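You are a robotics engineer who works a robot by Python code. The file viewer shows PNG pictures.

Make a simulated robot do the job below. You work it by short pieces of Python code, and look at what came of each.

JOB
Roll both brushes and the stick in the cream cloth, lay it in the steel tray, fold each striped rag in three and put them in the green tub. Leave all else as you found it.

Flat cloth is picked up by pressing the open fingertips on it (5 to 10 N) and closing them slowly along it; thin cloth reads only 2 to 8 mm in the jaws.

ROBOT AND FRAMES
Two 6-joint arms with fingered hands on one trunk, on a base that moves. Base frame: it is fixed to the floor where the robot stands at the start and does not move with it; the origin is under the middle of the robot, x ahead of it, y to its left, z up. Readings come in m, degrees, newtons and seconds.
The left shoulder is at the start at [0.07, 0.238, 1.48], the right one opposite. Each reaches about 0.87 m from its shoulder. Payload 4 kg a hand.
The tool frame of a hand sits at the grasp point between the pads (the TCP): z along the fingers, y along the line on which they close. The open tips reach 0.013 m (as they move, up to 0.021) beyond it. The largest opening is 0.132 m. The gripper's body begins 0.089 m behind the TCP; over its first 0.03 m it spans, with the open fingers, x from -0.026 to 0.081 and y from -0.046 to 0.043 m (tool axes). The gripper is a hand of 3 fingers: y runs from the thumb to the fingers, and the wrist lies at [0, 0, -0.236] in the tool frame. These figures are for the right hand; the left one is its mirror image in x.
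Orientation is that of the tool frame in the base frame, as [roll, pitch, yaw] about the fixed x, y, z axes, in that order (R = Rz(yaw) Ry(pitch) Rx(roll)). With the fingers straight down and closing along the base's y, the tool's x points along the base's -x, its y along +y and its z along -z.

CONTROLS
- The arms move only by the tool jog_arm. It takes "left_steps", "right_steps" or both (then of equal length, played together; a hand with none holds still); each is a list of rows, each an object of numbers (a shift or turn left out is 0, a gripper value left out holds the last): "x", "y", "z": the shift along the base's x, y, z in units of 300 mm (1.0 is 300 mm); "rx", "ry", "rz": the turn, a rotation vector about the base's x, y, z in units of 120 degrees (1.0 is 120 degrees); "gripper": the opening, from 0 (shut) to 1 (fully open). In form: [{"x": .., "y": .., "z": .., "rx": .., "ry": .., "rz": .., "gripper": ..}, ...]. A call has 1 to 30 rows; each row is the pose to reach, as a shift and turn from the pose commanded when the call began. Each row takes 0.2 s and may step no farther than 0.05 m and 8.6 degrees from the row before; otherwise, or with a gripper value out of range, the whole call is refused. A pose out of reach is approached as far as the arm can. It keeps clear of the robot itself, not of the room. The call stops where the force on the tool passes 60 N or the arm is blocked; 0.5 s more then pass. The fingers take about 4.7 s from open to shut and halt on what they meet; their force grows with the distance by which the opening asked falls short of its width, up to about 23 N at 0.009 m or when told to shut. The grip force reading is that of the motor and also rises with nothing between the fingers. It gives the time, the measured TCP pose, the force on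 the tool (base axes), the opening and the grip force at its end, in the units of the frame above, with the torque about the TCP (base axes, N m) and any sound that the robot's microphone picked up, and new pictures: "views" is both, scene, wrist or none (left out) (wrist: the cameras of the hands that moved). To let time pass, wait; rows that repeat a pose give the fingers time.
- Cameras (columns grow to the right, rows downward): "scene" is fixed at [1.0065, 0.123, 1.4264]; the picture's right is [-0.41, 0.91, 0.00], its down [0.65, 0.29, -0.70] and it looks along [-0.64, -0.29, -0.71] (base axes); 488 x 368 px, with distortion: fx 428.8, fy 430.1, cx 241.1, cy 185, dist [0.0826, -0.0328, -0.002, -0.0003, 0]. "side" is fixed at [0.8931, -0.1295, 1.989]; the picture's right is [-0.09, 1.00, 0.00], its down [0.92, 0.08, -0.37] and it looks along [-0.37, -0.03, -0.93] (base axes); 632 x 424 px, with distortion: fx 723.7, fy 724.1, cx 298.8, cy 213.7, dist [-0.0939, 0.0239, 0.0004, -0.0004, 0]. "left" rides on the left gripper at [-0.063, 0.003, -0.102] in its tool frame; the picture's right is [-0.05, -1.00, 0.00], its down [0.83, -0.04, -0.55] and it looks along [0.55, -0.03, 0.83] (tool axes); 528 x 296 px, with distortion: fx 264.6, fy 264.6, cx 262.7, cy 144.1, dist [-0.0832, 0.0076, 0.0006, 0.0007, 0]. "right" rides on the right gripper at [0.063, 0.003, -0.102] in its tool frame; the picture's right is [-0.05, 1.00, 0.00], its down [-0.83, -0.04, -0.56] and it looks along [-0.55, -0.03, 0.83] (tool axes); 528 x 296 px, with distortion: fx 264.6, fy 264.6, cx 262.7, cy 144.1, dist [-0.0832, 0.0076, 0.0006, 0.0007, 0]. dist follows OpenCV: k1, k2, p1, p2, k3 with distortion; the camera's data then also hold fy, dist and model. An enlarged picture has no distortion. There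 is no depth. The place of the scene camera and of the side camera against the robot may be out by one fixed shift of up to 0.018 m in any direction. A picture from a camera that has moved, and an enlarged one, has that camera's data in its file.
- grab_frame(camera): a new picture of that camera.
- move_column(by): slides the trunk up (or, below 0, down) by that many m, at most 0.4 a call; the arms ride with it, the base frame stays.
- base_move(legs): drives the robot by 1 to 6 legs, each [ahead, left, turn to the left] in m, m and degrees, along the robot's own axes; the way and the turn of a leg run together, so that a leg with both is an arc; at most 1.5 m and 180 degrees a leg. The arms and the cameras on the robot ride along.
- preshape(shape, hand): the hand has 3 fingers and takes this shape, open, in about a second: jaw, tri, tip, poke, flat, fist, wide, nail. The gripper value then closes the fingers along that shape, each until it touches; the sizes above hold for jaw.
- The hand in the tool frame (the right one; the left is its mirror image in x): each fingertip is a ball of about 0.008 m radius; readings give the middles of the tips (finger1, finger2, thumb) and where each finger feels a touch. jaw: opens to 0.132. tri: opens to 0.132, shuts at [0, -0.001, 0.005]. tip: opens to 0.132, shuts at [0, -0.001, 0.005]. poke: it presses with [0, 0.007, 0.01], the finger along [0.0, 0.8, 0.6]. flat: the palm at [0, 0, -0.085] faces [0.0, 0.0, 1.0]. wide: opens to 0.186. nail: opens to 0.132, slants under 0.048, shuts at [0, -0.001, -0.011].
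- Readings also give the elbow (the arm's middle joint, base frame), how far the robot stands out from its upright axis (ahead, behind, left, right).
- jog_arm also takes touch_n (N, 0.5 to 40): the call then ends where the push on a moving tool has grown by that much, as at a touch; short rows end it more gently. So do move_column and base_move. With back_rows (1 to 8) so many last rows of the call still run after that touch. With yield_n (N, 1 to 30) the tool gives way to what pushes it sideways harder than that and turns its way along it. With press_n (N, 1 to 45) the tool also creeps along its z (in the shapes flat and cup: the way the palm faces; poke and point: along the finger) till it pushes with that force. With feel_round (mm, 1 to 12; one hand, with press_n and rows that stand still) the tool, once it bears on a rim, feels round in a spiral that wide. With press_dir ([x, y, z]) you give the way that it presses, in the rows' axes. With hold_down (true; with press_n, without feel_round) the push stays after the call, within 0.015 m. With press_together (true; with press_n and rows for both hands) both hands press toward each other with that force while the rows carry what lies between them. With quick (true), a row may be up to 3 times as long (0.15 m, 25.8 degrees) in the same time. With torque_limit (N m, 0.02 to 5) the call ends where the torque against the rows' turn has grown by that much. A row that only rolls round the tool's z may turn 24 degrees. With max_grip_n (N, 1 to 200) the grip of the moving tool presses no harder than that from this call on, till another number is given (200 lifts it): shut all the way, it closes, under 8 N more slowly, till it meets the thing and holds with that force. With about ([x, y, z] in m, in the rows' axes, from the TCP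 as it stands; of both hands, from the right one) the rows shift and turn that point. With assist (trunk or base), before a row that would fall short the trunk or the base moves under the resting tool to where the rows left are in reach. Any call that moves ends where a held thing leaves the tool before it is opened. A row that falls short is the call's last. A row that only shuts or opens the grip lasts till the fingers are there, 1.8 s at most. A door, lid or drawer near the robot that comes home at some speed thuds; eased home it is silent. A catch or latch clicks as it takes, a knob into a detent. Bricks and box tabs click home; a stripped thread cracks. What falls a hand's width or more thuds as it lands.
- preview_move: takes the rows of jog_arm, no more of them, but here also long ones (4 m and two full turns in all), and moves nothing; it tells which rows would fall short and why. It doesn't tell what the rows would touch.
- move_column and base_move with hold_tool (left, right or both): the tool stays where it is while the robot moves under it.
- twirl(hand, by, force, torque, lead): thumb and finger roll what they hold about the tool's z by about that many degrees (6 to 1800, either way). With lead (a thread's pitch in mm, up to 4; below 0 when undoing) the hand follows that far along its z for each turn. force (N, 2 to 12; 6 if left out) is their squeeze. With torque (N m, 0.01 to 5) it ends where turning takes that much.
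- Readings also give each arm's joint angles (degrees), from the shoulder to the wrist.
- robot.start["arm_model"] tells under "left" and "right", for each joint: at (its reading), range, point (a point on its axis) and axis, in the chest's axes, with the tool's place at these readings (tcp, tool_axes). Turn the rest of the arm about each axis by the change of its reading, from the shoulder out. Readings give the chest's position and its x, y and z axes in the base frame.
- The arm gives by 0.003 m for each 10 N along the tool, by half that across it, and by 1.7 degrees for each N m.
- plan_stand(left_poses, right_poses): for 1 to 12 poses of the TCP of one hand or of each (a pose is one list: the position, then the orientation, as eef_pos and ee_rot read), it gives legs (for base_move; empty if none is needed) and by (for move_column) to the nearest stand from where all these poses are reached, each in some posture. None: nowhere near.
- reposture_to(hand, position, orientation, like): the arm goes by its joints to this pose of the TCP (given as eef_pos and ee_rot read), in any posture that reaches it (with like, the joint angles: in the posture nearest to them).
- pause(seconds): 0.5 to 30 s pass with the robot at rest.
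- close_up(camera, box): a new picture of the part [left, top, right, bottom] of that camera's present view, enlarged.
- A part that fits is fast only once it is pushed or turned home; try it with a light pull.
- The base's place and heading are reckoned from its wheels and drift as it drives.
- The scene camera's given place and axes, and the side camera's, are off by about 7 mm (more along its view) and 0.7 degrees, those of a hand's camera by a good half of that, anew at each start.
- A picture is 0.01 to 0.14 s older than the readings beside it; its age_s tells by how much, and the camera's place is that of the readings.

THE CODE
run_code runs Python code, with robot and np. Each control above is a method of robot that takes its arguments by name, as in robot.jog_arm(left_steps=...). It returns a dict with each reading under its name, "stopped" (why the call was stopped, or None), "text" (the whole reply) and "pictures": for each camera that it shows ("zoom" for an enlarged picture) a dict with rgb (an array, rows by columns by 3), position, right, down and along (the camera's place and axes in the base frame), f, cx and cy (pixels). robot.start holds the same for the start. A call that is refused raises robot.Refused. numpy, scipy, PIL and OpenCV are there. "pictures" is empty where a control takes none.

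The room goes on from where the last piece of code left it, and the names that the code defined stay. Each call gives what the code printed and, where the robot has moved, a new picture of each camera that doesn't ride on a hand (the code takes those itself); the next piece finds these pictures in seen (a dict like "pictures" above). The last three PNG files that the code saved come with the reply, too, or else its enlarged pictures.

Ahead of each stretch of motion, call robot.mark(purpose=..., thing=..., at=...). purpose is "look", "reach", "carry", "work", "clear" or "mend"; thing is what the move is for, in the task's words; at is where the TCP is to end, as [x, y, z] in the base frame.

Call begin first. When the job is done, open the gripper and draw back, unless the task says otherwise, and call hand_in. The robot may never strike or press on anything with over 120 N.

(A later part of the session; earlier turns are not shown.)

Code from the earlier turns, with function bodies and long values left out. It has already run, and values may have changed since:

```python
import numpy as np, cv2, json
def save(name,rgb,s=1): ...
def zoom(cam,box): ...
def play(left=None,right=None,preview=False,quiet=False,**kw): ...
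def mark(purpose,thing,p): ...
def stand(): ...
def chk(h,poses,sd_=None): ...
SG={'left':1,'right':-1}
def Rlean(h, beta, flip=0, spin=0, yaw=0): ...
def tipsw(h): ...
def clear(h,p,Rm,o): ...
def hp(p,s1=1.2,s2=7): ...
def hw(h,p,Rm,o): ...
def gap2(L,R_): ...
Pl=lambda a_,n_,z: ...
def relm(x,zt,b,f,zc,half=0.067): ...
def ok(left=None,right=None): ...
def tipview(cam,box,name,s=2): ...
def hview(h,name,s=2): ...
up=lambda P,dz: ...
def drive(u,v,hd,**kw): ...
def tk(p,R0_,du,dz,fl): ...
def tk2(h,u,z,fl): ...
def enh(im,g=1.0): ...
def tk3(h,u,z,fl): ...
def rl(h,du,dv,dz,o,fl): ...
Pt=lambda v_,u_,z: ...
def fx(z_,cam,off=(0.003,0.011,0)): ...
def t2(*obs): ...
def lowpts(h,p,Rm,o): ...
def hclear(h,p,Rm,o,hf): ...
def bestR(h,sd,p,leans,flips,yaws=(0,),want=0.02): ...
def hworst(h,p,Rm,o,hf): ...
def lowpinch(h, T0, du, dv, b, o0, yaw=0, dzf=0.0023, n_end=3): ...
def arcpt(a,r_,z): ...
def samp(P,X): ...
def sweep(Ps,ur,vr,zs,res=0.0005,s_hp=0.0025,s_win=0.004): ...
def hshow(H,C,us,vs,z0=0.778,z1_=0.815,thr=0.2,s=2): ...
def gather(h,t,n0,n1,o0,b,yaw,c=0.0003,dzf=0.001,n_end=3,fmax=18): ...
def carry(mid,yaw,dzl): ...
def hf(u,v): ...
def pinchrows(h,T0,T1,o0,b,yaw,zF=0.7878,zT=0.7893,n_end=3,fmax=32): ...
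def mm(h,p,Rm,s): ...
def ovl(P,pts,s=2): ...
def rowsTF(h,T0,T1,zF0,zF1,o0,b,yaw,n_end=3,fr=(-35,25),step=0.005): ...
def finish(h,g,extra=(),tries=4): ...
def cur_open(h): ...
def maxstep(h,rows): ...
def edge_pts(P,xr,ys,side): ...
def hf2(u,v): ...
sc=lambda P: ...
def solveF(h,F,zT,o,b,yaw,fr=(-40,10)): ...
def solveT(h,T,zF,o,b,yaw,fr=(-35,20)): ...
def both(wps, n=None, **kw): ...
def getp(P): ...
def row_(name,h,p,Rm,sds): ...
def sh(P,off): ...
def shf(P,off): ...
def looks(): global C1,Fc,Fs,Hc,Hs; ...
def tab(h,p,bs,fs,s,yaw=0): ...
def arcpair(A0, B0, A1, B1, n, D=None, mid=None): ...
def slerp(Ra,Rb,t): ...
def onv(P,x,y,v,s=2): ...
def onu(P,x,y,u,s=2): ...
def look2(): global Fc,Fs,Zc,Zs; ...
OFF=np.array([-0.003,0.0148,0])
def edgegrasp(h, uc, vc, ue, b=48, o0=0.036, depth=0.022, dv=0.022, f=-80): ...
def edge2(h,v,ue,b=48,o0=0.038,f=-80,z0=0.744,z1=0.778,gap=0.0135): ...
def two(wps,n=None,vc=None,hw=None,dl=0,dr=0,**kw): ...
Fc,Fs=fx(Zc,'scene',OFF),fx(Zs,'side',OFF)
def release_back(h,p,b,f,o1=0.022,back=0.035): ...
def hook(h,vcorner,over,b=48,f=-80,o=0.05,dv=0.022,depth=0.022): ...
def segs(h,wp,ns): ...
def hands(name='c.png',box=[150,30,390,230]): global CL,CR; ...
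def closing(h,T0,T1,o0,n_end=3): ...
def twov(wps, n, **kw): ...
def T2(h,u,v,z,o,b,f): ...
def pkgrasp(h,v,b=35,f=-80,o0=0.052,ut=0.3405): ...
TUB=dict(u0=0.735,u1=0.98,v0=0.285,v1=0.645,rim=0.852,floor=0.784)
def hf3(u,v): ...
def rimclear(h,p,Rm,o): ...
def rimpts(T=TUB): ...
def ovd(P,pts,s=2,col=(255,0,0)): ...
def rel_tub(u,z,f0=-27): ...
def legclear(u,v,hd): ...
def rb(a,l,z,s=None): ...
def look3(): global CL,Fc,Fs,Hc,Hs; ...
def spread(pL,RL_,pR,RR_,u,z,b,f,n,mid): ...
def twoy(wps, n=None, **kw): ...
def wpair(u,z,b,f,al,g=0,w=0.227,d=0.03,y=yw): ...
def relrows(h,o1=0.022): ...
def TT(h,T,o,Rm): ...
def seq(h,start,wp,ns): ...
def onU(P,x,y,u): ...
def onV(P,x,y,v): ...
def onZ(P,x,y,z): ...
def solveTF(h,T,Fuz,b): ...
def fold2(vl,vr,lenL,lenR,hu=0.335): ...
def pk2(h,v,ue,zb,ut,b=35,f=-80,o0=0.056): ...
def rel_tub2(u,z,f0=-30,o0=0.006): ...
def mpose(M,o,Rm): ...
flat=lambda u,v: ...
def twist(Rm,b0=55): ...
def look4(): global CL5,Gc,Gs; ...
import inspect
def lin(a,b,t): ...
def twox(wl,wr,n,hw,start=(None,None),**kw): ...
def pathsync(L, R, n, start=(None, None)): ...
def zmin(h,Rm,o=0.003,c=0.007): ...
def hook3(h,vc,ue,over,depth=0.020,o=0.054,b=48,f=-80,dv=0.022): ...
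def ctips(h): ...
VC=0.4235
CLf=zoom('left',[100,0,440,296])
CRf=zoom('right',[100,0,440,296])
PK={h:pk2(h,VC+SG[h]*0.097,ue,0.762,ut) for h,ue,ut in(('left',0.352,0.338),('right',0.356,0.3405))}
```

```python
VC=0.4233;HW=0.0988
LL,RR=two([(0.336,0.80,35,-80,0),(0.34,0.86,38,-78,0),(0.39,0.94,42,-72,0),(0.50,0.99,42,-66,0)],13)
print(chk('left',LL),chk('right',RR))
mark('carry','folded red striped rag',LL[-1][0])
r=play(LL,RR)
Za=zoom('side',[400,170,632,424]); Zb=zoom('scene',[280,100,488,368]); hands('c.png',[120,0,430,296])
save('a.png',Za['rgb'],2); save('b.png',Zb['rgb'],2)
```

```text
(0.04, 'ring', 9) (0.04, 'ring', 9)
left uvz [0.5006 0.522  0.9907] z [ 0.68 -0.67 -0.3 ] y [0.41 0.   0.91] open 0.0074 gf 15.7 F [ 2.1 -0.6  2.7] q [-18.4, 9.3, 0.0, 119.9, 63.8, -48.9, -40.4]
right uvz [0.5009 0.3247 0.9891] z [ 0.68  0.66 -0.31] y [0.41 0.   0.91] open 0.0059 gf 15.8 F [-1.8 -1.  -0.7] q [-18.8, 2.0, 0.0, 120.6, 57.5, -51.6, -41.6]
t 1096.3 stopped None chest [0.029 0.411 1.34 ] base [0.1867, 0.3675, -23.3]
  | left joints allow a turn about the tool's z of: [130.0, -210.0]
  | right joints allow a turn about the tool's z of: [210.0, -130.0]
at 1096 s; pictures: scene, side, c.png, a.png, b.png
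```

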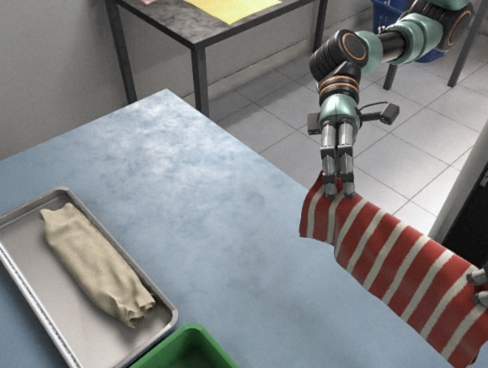

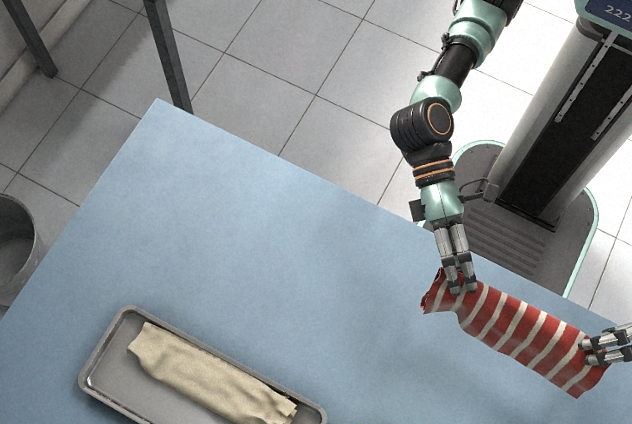

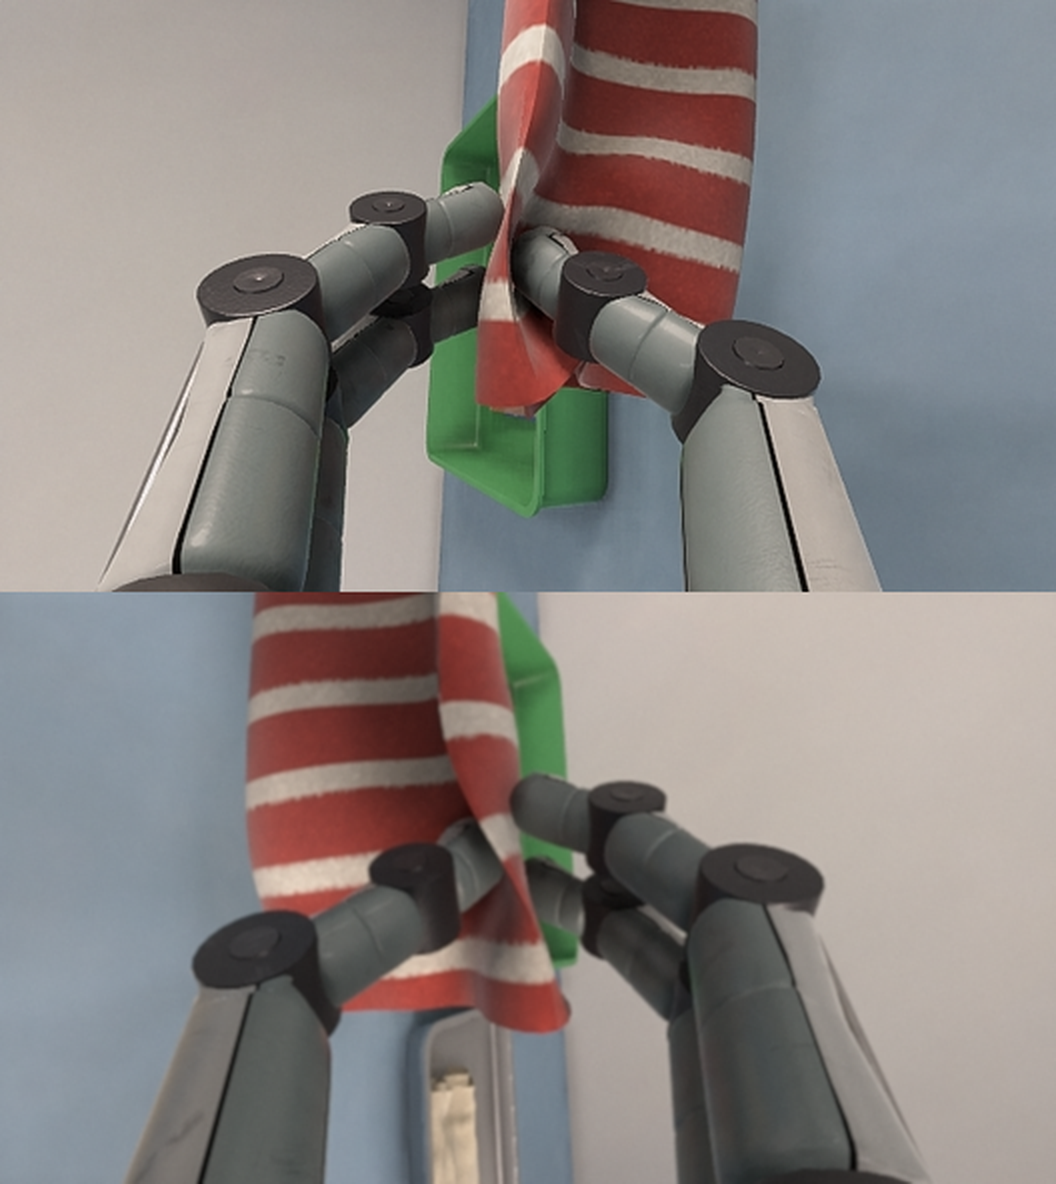

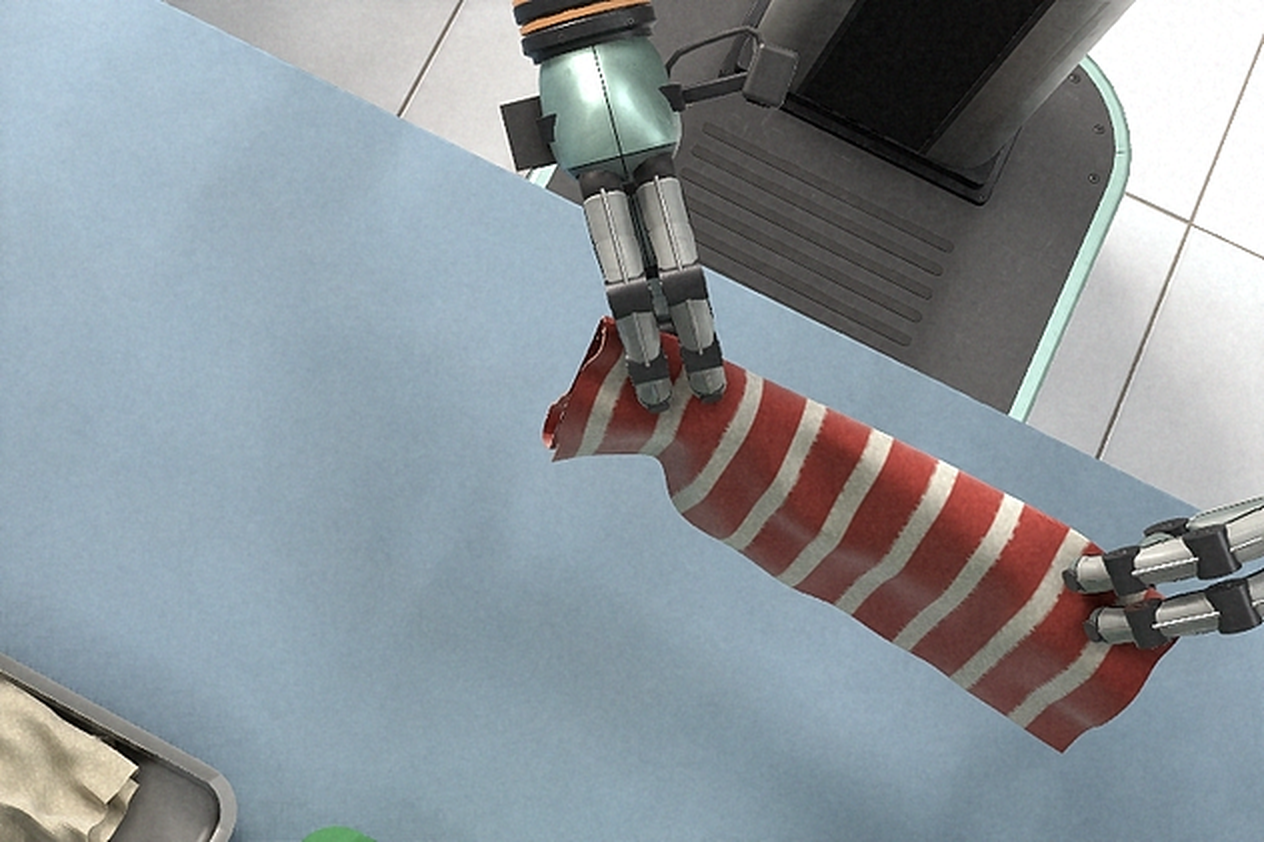

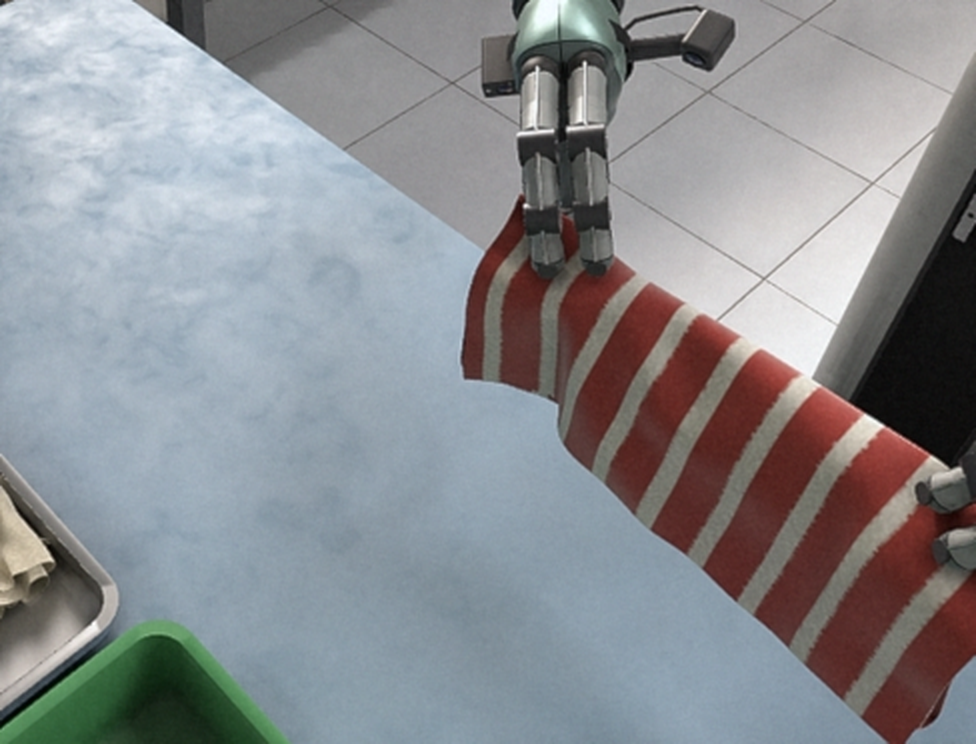

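```python
mark('carry','folded red striped rag to the green tub',[0.69,0.58,0.99])
r=drive(0.222,0.468,0)
print(stand())
CLf=zoom('left',[0,0,528,296]);CRf=zoom('right',[0,0,528,296]); save('c.png',np.vstack([CLf['rgb'],CRf['rgb']]),2)
```

```text
left uvz [0.6957 0.5778 0.9897] z [ 0.68 -0.67 -0.3 ] y [0.41 0.   0.91] open 0.0074 gf 16.0 F [ 2.6 -0.4  2.7] q [-18.4, 9.3, 0.0, 119.8, 63.8, -48.9, -40.4]
right uvz [0.695  0.3804 0.9889] z [ 0.68  0.66 -0.31] y [0.41 0.   0.91] open 0.0059 gf 16.1 F [-2.1 -0.8 -0.7] q [-18.8, 2.1, 0.0, 120.7, 57.5, -51.7, -41.4]
t 1098.5 stopped None chest [0.224 0.469 1.34 ] base [0.3869, 0.3414, -23.6]
(np.float64(0.2237653222904683), np.float64(0.4687001712611623), -0.10000000000000142, np.float64(1.3397))
at 1099 s; pictures: scene, side, c.png
```

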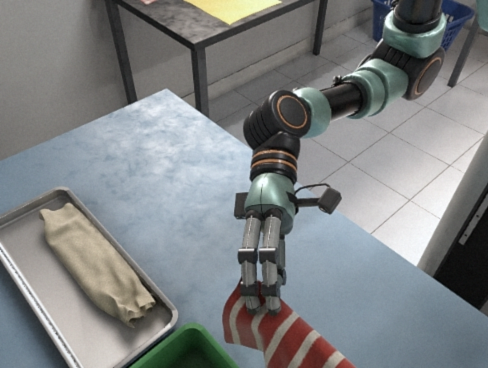

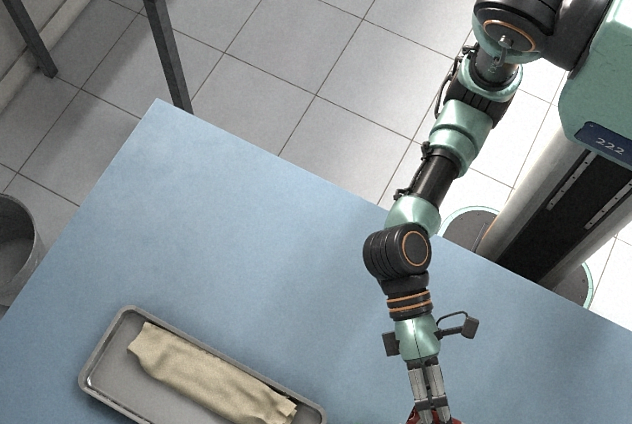

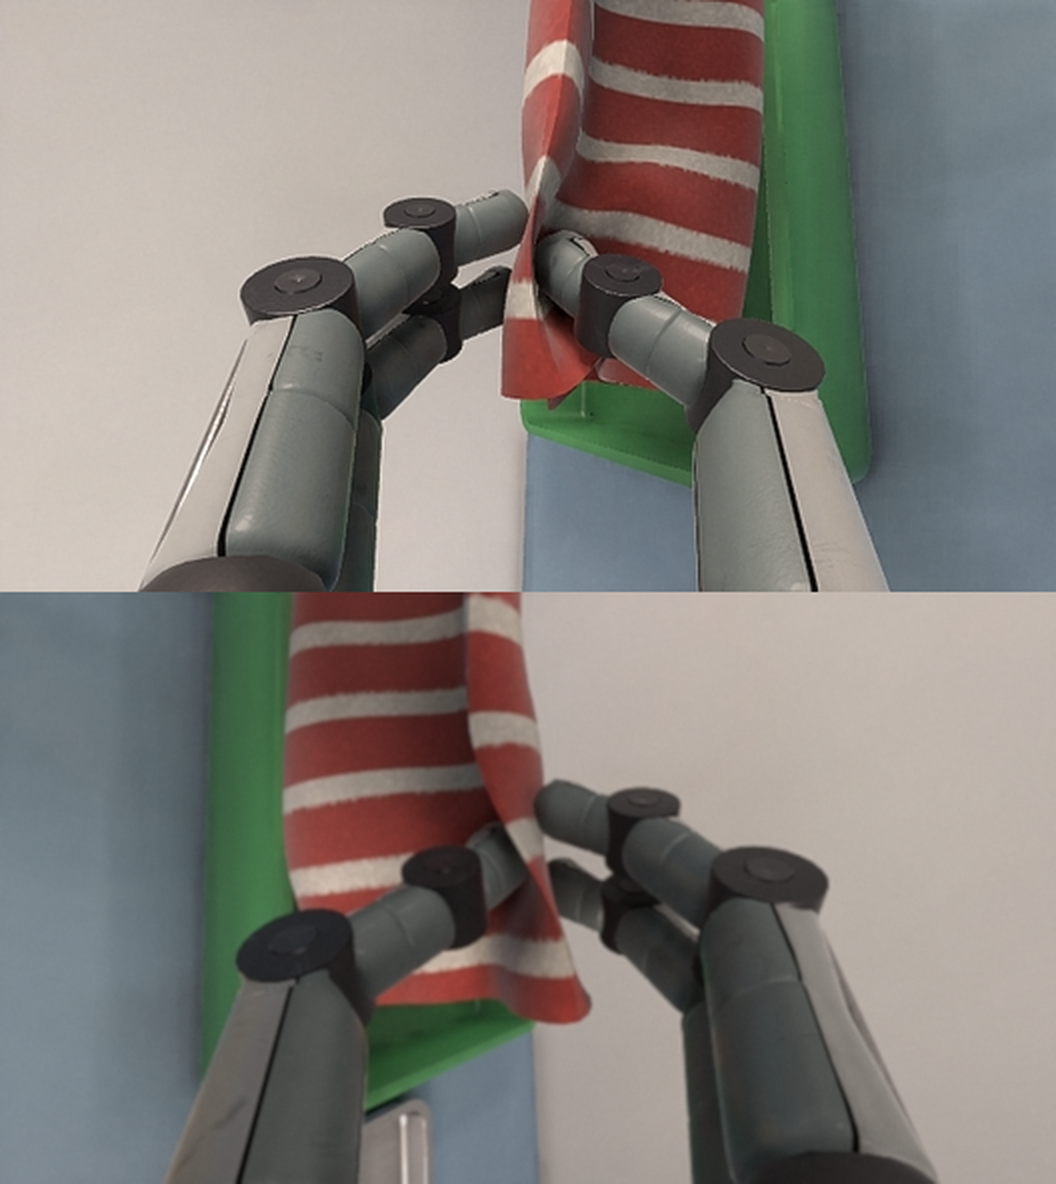

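```python
Z1=zoom('scene',[215,250,315,340]); G1=fx(Z1,'scene',OFF); save('a.png',ovl(G1,tipsw('right')))
Z2=zoom('side',[390,370,470,424]); G2=fx(Z2,'side',OFF); save('b.png',ovl(G2,tipsw('right')))
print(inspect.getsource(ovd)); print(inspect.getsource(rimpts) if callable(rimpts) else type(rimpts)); print(TUB)
```

```text
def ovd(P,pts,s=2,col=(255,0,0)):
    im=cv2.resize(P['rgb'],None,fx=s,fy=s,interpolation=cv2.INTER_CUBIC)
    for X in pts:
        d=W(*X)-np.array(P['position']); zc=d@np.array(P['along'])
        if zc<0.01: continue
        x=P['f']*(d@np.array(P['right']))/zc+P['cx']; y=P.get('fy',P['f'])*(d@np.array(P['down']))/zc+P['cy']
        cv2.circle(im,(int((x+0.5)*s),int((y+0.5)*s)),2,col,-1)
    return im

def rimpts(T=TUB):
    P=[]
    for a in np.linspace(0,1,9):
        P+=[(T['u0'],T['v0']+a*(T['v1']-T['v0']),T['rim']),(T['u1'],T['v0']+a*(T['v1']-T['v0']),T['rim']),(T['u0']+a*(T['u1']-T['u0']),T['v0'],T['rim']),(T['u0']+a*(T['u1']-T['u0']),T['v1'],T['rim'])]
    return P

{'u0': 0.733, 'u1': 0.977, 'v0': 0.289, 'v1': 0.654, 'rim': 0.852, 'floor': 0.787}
at 1099 s; pictures: a.png, b.png
```

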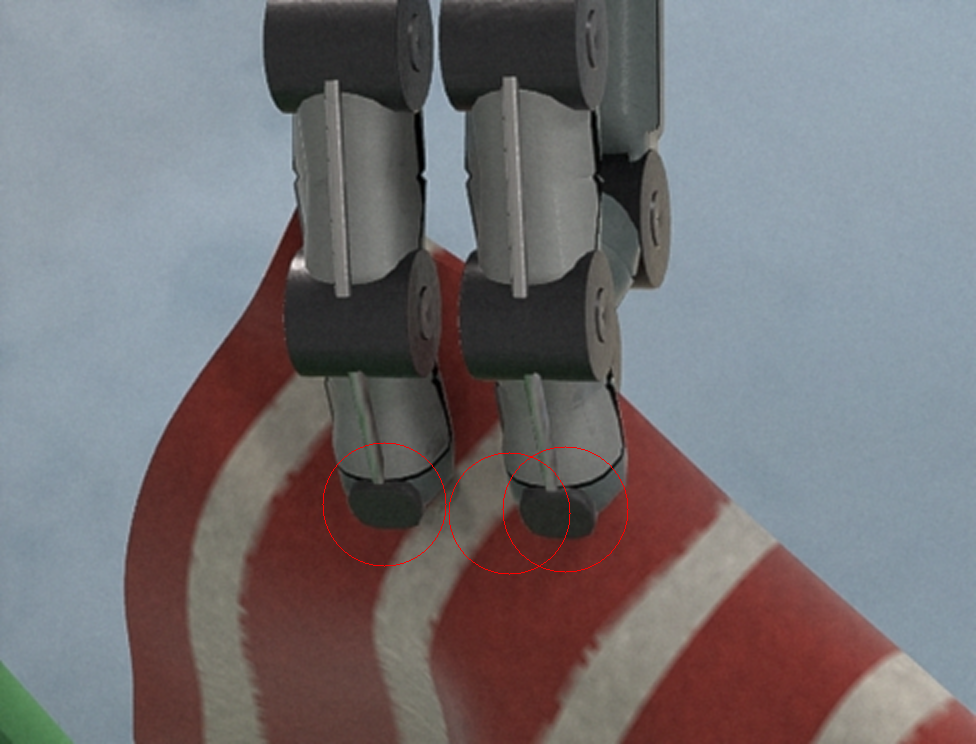

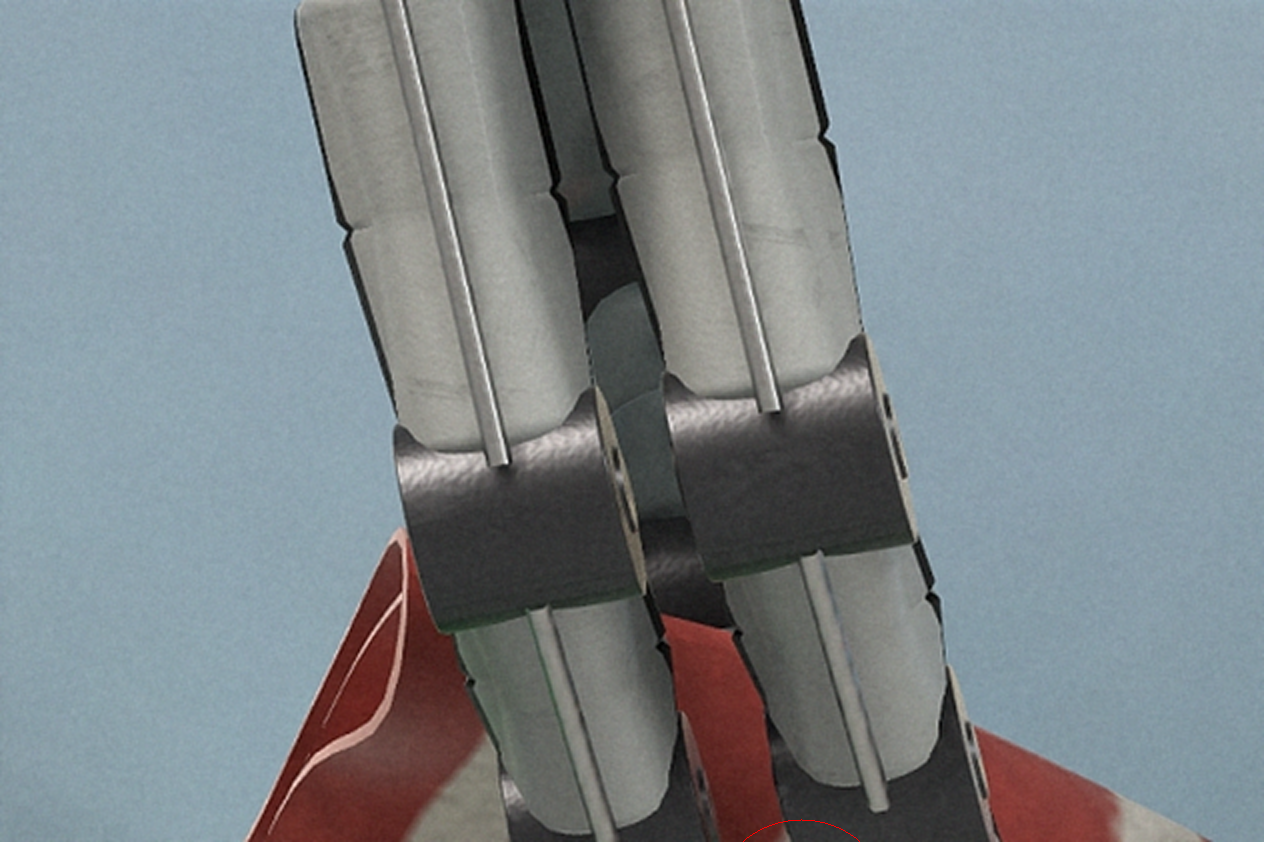

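```python
VC=0.468
LL,RR=two([(0.79,0.995,37,-54,0),(0.87,0.988,32,-43,0),(0.897,0.962,29,-38,0)],9)
print(chk('left',LL),chk('right',RR),[rimclear('left',p,Rm,0.007) for p,Rm,g in LL][-2:])
mark('carry','folded red striped rag into the green tub',LL[-1][0])
r=play(LL,RR)
CLf=zoom('left',[0,0,528,296]);CRf=zoom('right',[0,0,528,296])
stk=[(u,v,0.81) for u in(0.79,0.917) for v in np.linspace(0.332,0.602,7)]
save('c.png',np.vstack([ovd(CLf,rimpts()+stk),ovd(CRf,rimpts()+stk)]))
```

```text
(0.047, 'ring', 0) (0.047, 'ring', 0) [(126, 164), (117, 154)]
left uvz [0.8951 0.5665 0.9625] z [ 0.54 -0.49 -0.69] y [ 0.79 -0.    0.62] open 0.0071 gf 15.9 F [ 1.  -0.   1.5] q [25.4, -3.6, 0.0, 81.6, 27.2, -71.4, -10.4]
right uvz [0.8951 0.3692 0.963 ] z [ 0.54  0.49 -0.69] y [0.79 0.   0.61] open 0.0059 gf 16.5 F [-1.5 -0.2 -0.6] q [25.4, -3.3, 0.0, 81.6, 27.5, -71.5, -10.3]
t 1101.7 stopped None chest [0.224 0.468 1.34 ] base [0.3869, 0.3414, -23.6]
  | left joints allow a turn about the tool's z of: [160.0, -180.0]
  | right joints allow a turn about the tool's z of: [180.0, -160.0]
at 1102 s; pictures: scene, side, c.png
```

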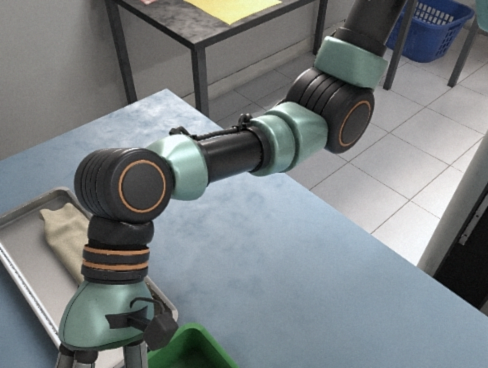

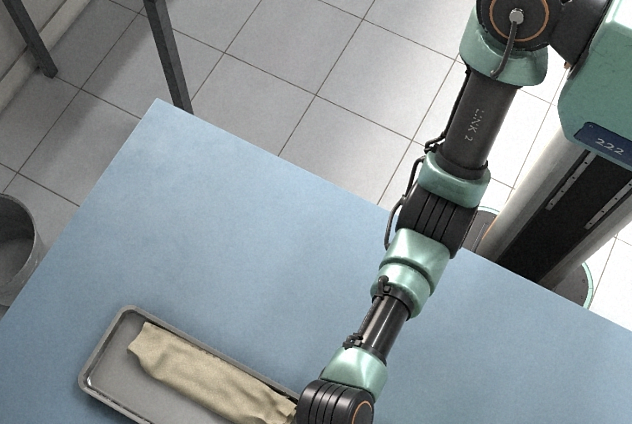

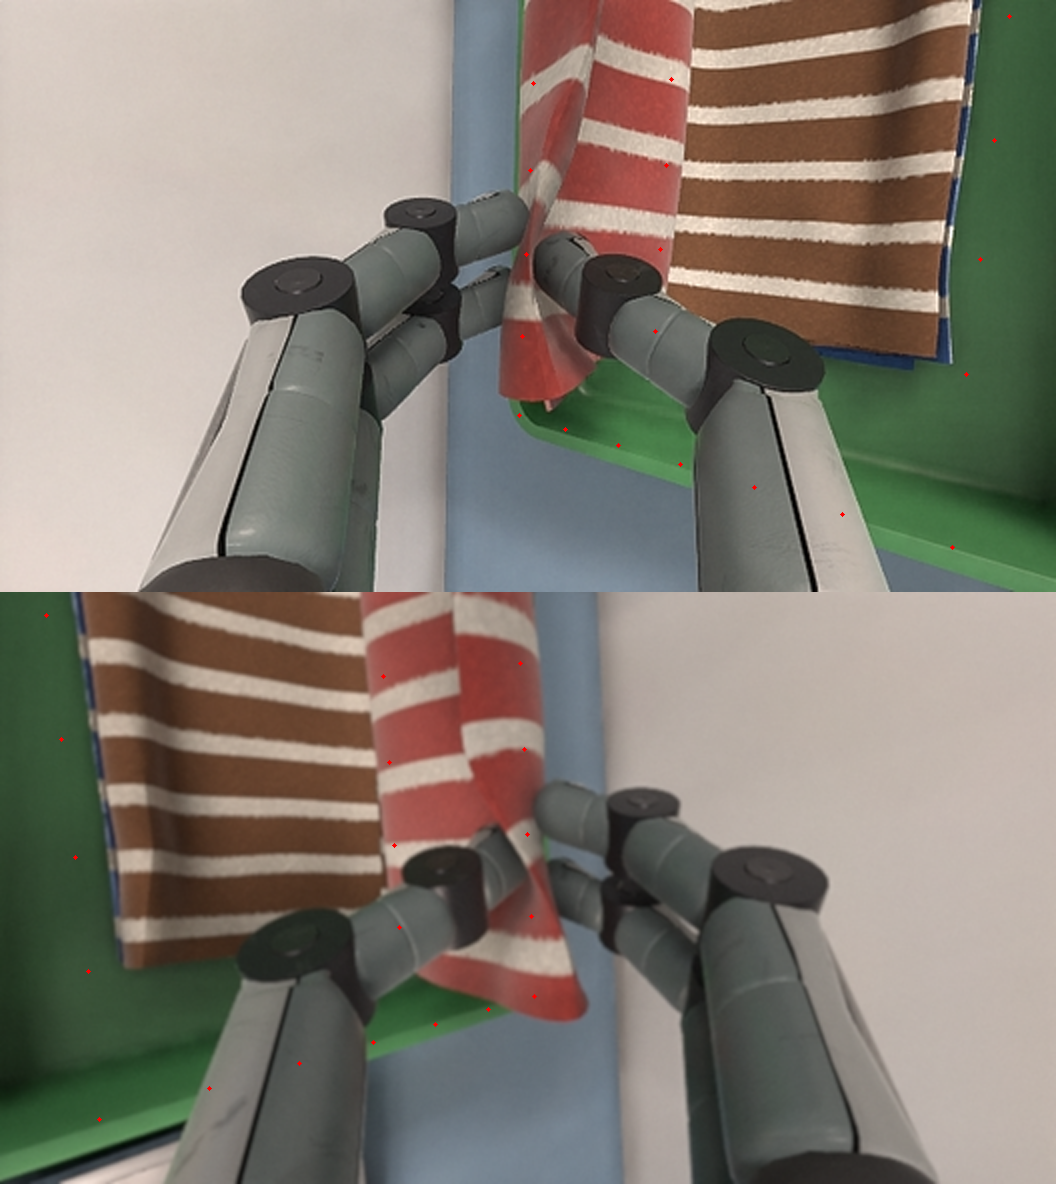

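```python
for z in(0.79,0.80,0.81,0.82):
    print(z,'brown corner L',onZ(CLf,936,357,z),'blue L',onZ(CLf,951,363,z),'brown R',onZ(CRf,124,968-592,z))
for a,b in [((970,10),(92,58)),((962,88),(92,58)),((970,10),(100,133))]: print(t2((CLf,*a),(CRf,*b)))
Q1=zoom('left',[330,0,528,200]);Q2=zoom('right',[0,0,200,200]); save('a.png',np.vstack([Q1['rgb'],Q2['rgb']]),2)
lay=[(0.922,0.933,29,-37,0),(0.917,0.909,28,-35,0),(0.891,0.879,27,-33,0),(0.864,0.850,26,-31,0),(0.845,0.834,25,-30,0)]
LL,RR=two(lay,12)
print(chk('left',LL),chk('right',RR))
print([rimclear('left',p,Rm,0.007) for p,Rm,g in LL]);print([rimclear('right',p,Rm,0.007) for p,Rm,g in RR])
```

```text
0.79 brown corner L [0.7973 0.6    0.79  ] blue L [0.7923 0.6017 0.79  ] brown R [0.7989 0.3276 0.79  ]
0.8 brown corner L [0.7983 0.5985 0.8   ] blue L [0.7934 0.6002 0.8   ] brown R [0.7998 0.3293 0.8   ]
0.81 brown corner L [0.7993 0.5971 0.81  ] blue L [0.7946 0.5987 0.81  ] brown R [0.8007 0.331  0.81  ]
0.82 brown corner L [0.8002 0.5957 0.82  ] blue L [0.7957 0.5973 0.82  ] brown R [0.8017 0.3328 0.82  ]
(array([0.8007, 0.4592, 0.8025]), array([0.0005, 0.0005]))
(array([0.7963, 0.4753, 0.7538]), array([0.0007, 0.0007]))
(array([0.7965, 0.4401, 0.7549]), array([0.0005, 0.0005]))
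(0.03, 'abd', 11) (0.033, 'abd', 11)
[(110, 147), (96, 137), (82, 125), (70, 112), (62, 98), (61, 86), (64, 75), (61, 64), (56, 52), (48, 42), (41, 33), (36, 27)]
[(110, 148), (96, 138), (82, 126), (70, 112), (62, 98), (61, 86), (59, 75), (54, 64), (50, 53), (45, 42), (39, 33), (34, 27)]
at 1103 s; pictures: a.png
```

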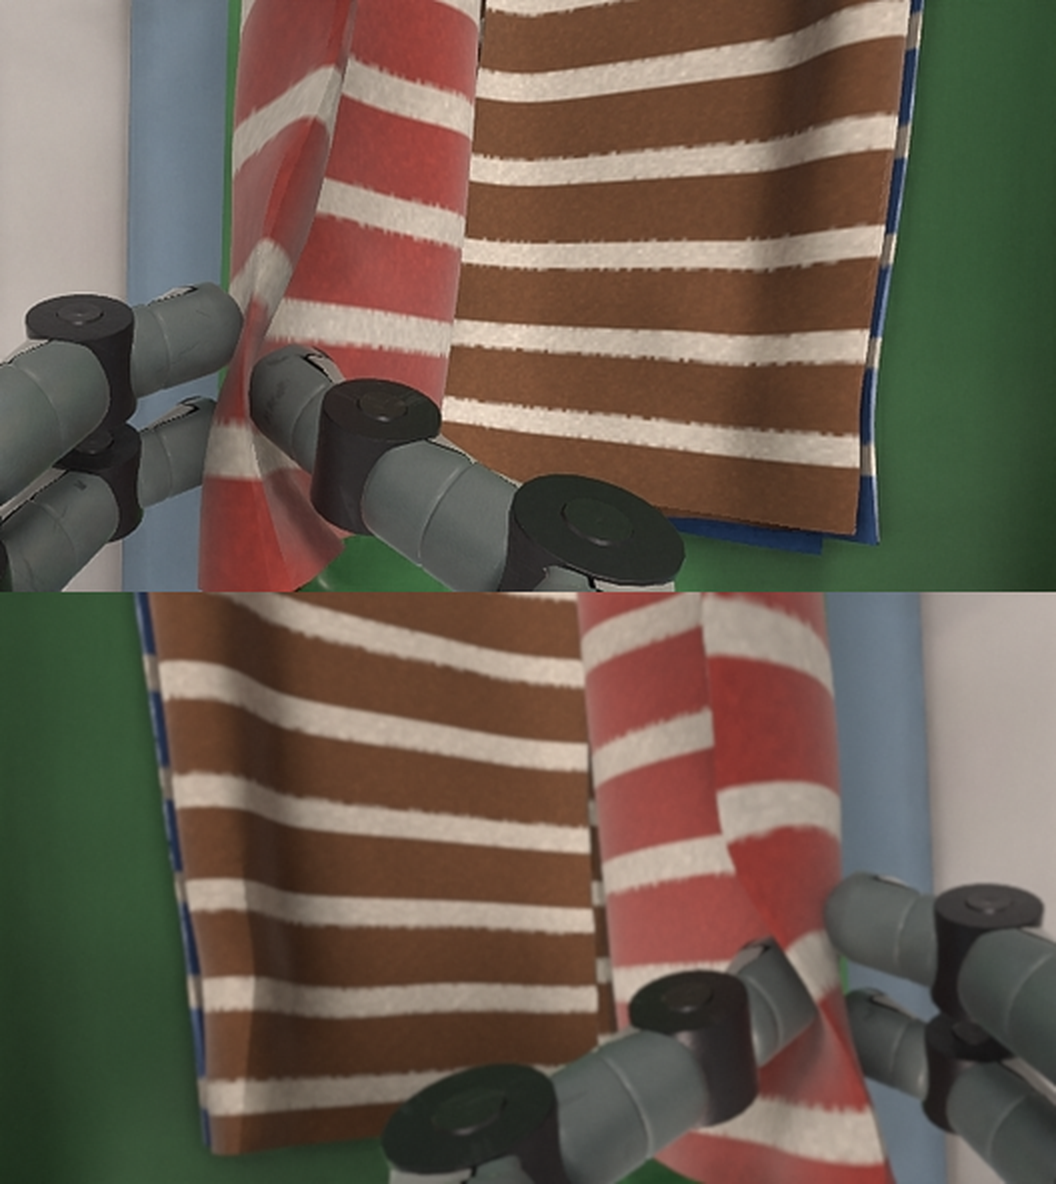

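```python
for p in[(162,680),(200,680),(240,688),(300,712),(400,738),(500,750),(585,757)]: print(onV(Q2,p[0],p[1]-592,0.4592))
print()
for p in[(895,132),(850,133),(800,142),(720,157),(600,165),(472,170)]: print(onV(Q1,*p,0.4592+0.0285))
for p in[(905,20),(850,24),(800,40),(720,62),(600,78),(480,88)]: print(onV(Q1,*p,0.4592))
```

```text
[0.8005 0.4592 0.8005]
[0.8087 0.4592 0.8053]
[0.817  0.4592 0.8039]
[0.8304 0.4592 0.7908]
[0.8581 0.4592 0.7787]
[0.8896 0.4592 0.781 ]
[0.9189 0.4592 0.787 ]

[0.7991 0.4877 0.7959]
[0.8087 0.4877 0.8004]
[0.8194 0.4877 0.7979]
[0.8386 0.4877 0.7928]
[0.8709 0.4877 0.8008]
[0.9085 0.4877 0.8144]
[0.7998 0.4592 0.7984]
[0.8114 0.4592 0.803 ]
[0.8218 0.4592 0.7987]
[0.8409 0.4592 0.7938]
[0.8733 0.4592 0.7995]
[0.9088 0.4592 0.8111]
at 1103 s; pictures: none, as the robot has not moved
```

```python
VC=0.465
lay=[(0.921,0.927,29,-37,0),(0.916,0.903,28,-35,0),(0.890,0.873,27,-33,0),(0.863,0.844,26,-31,0),(0.844,0.827,25,-30,0)]
LL,RR=two(lay,12)
print(chk('left',LL),chk('right',RR),rimclear('left',*LL[-1][:2],0.007),rimclear('right',*RR[-1][:2],0.007))
mark('carry','folded red striped rag onto the stack in the green tub',LL[-1][0])
r=play(LL,RR)
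CLf=zoom('left',[0,0,528,296]);CRf=zoom('right',[0,0,528,296]); save('c.png',np.vstack([CLf['rgb'],CRf['rgb']]),2)
```

```text
(0.028, 'abd', 11) (0.035, 'abd', 11) (29, 20) (26, 20)
left uvz [0.8446 0.5634 0.8275] z [ 0.45 -0.42 -0.79] y [0.87 0.   0.5 ] open 0.0071 gf 15.7 F [ 1.  -0.5  2.1] q [18.4, -5.6, 0.0, 71.2, 22.0, -61.9, -11.8]
right uvz [0.8444 0.3656 0.8273] z [ 0.45  0.42 -0.79] y [0.87 0.   0.5 ] open 0.0059 gf 15.6 F [-1.3  0.5 -0.7] q [18.2, -4.6, 0.0, 71.5, 23.2, -62.0, -12.3]
t 1106.1 stopped None chest [0.224 0.468 1.34 ] base [0.3869, 0.3414, -23.6]
  | left joints allow a turn about the tool's z of: [160.0, -180.0]
  | right joints allow a turn about the tool's z of: [180.0, -160.0]
at 1106 s; pictures: scene, side, c.png
```

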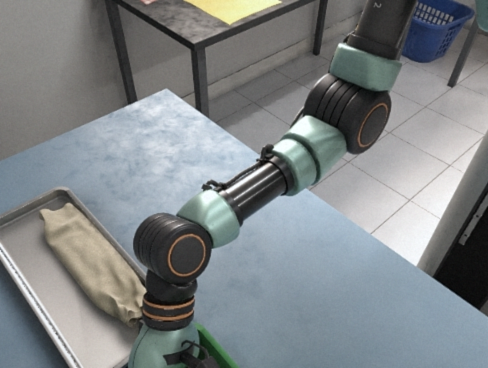

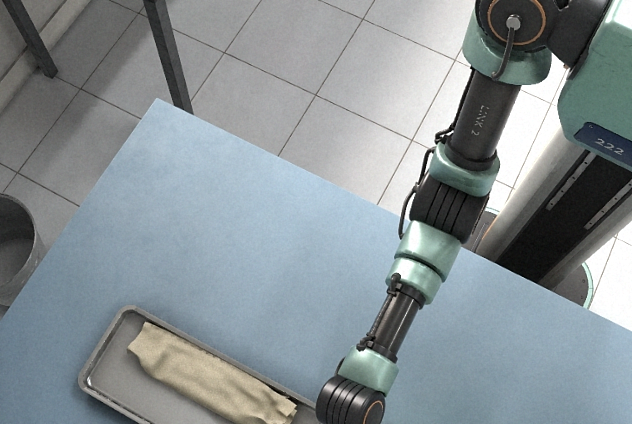

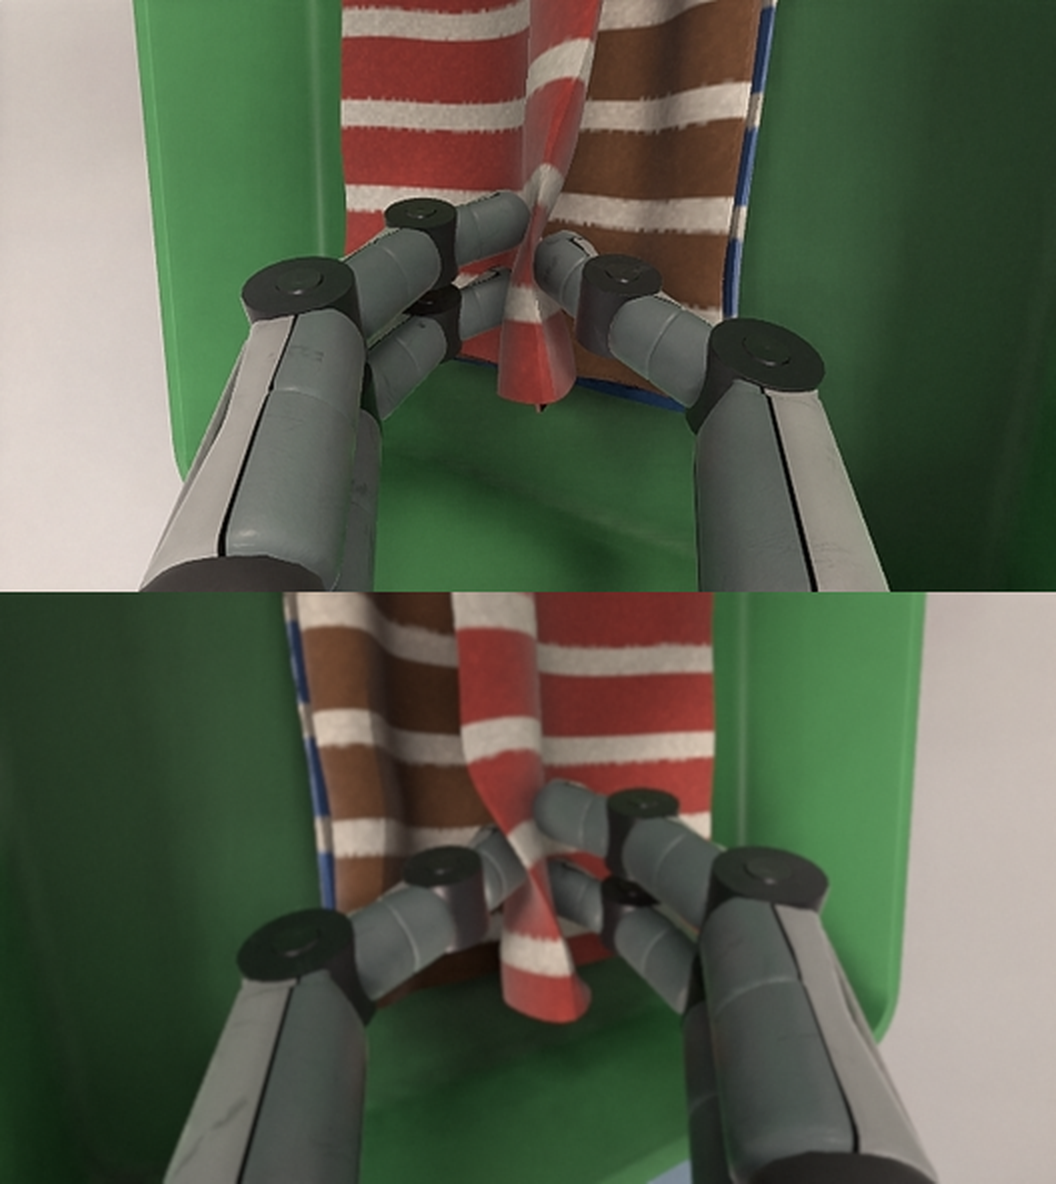

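```python
print(onZ(CLf,343,100,0.805),onZ(CLf,344,230,0.805),onZ(CRf,713,100,0.805),onZ(CRf,711,230,0.805))
rl=rel_tub2(0.844,0.827,o0=0.006)
RL_=[(np.array([u,VC+HW,z]),Rlean('left',b,f),g) for u,z,b,f,g in rl]; RR_=[(np.array([u,VC-HW,z]),Rlean('right',b,f),g) for u,z,b,f,g in rl]
print(chk('left',RL_),chk('right',RR_))
print([rimclear('left',p,Rm,g*.132) for p,Rm,g in RL_]);print([rimclear('right',p,Rm,g*.132) for p,Rm,g in RR_])
print([tuple((p+Rm@np.array([0,-0.009-g*.066,0.004]))[[0,2]].round(3)) for p,Rm,g in RL_])
print([tuple((p+Rm@np.array([0,0.008+g*.066,0.005]))[[0,2]].round(3)) for p,Rm,g in RL_])
```

```text
[0.9371 0.5106 0.805 ] [0.9373 0.559  0.805 ] [0.9386 0.4196 0.805 ] [0.9385 0.3711 0.805 ]
(0.027, 'abd', 0) (0.035, 'abd', 0)
[(32, 21), (33, 22), (30, 25), (25, 29), (20, 36), (20, 47), (33, 67), (52, 94), (69, 121), (87, 144)]
[(29, 21), (32, 22), (30, 25), (25, 29), (20, 36), (20, 47), (33, 67), (52, 94), (69, 121), (87, 144)]
[(np.float64(0.83), np.float64(0.819)), (np.float64(0.824), np.float64(0.82)), (np.float64(0.818), np.float64(0.822)), (np.float64(0.81), np.float64(0.827)), (np.float64(0.803), np.float64(0.834)), (np.float64(0.795), np.float64(0.845)), (np.float64(0.788), np.float64(0.864)), (np.float64(0.782), np.float64(0.892)), (np.float64(0.777), np.float64(0.919)), (np.float64(0.773), np.float64(0.942))]
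[(np.float64(0.855), np.float64(0.832)), (np.float64(0.854), np.float64(0.834)), (np.float64(0.853), np.float64(0.838)), (np.float64(0.85), np.float64(0.843)), (np.float64(0.846), np.float64(0.85)), (np.float64(0.839), np.float64(0.862)), (np.float64(0.834), np.float64(0.882)), (np.float64(0.828), np.float64(0.91)), (np.float64(0.823), np.float64(0.938)), (np.float64(0.817), np.float64(0.962))]
at 1106 s; pictures: none, as the robot has not moved
```

```python
mark('clear','folded red striped rag (let go in the tub)',RL_[-1][0])
r=play(RL_,RR_)
CLf=zoom('left',[0,0,528,296]);CRf=zoom('right',[0,0,528,296]); save('c.png',np.vstack([CLf['rgb'],CRf['rgb']]),2)
```

```text
left uvz [0.7932 0.564  0.9548] z [ 0.34 -0.6  -0.72] y [0.91 0.   0.42] open 0.031 gf 0.0 F [1.3 0.9 2.3] q [15.5, -0.1, 0.0, 96.1, 36.7, -87.0, -2.1]
right uvz [0.7934 0.3668 0.9552] z [ 0.34  0.6  -0.72] y [ 0.91 -0.    0.42] open 0.0316 gf 0.2 F [-1.3 -1.1  0. ] q [15.6, 1.2, 0.0, 95.9, 38.5, -86.8, -2.0]
t 1108.7 stopped None chest [0.224 0.468 1.34 ] base [0.3869, 0.3414, -23.6]
  | left joints allow a turn about the tool's z of: [170.0, -170.0]
  | right joints allow a turn about the tool's z of: [170.0, -170.0]
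at 1109 s; pictures: scene, side, c.png
```

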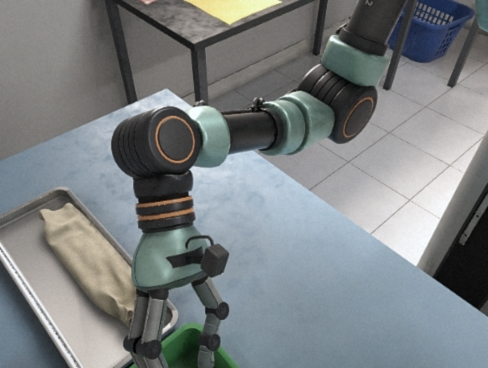

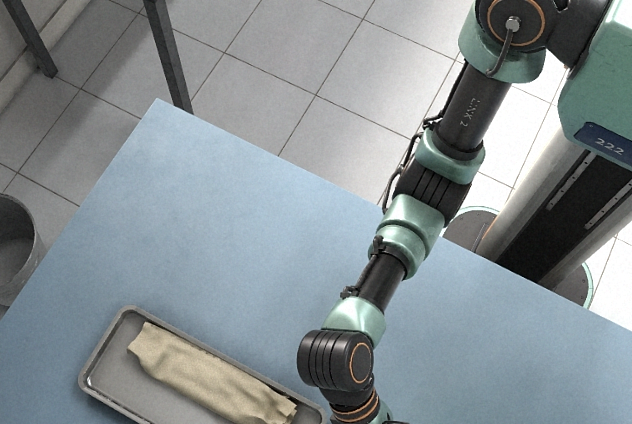

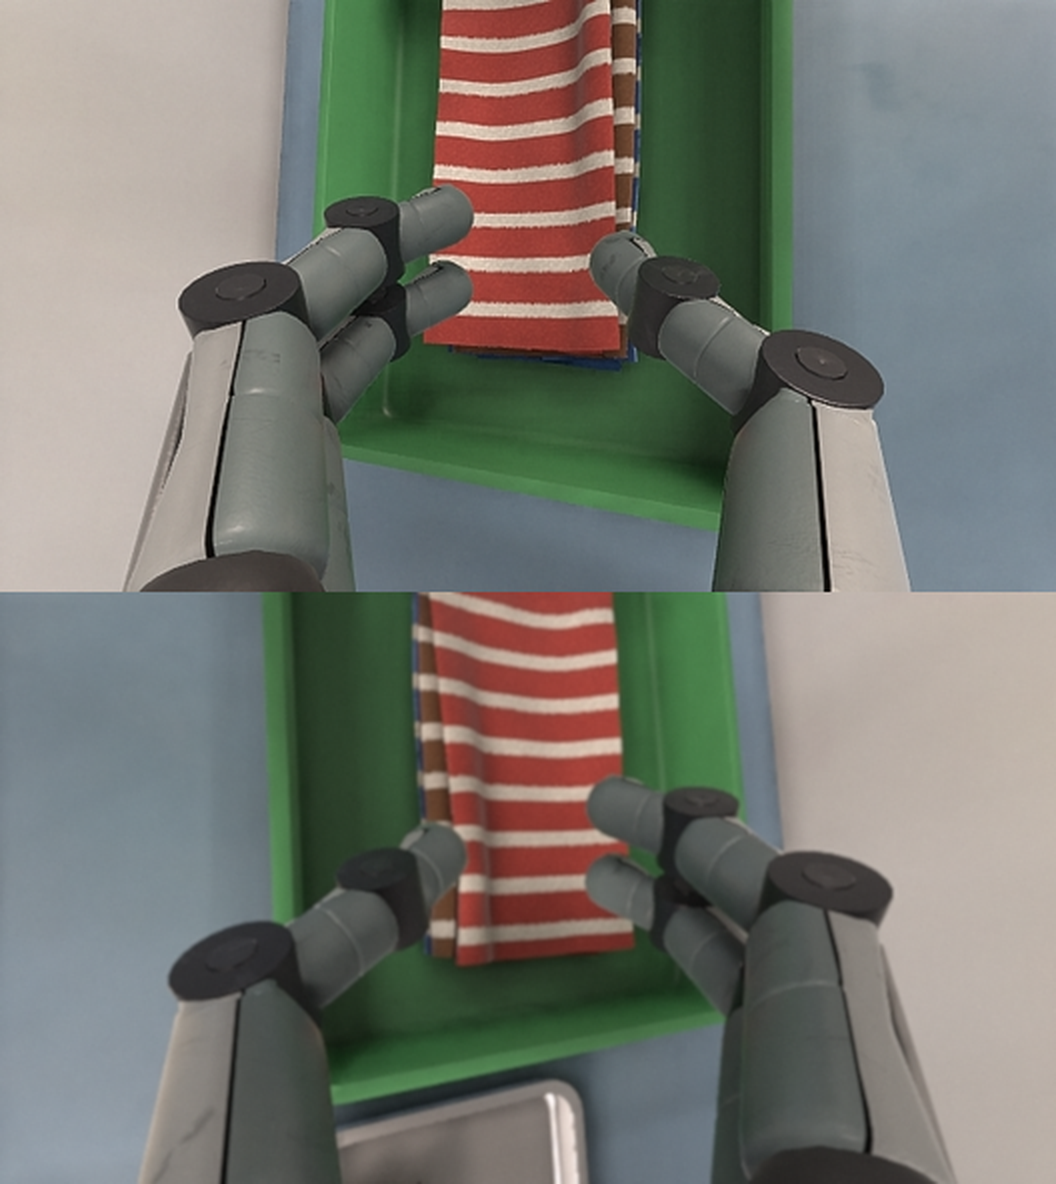

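```python
Q1=zoom('left',[170,0,370,200]);Q2=zoom('right',[170,0,370,200]); save('a.png',np.vstack([Q1['rgb'],Q2['rgb']]),2)
print('L',onZ(CLf,424,344,0.81),onZ(CLf,620,350,0.81),'R',onZ(CRf,457,966-592,0.81),onZ(CRf,634,948-592,0.81))
```

```text
L [0.9257 0.5979 0.81  ] [0.7978 0.5927 0.81  ] R [0.811  0.3256 0.81  ] [0.9291 0.3268 0.81  ]
at 1109 s; pictures: a.png
```

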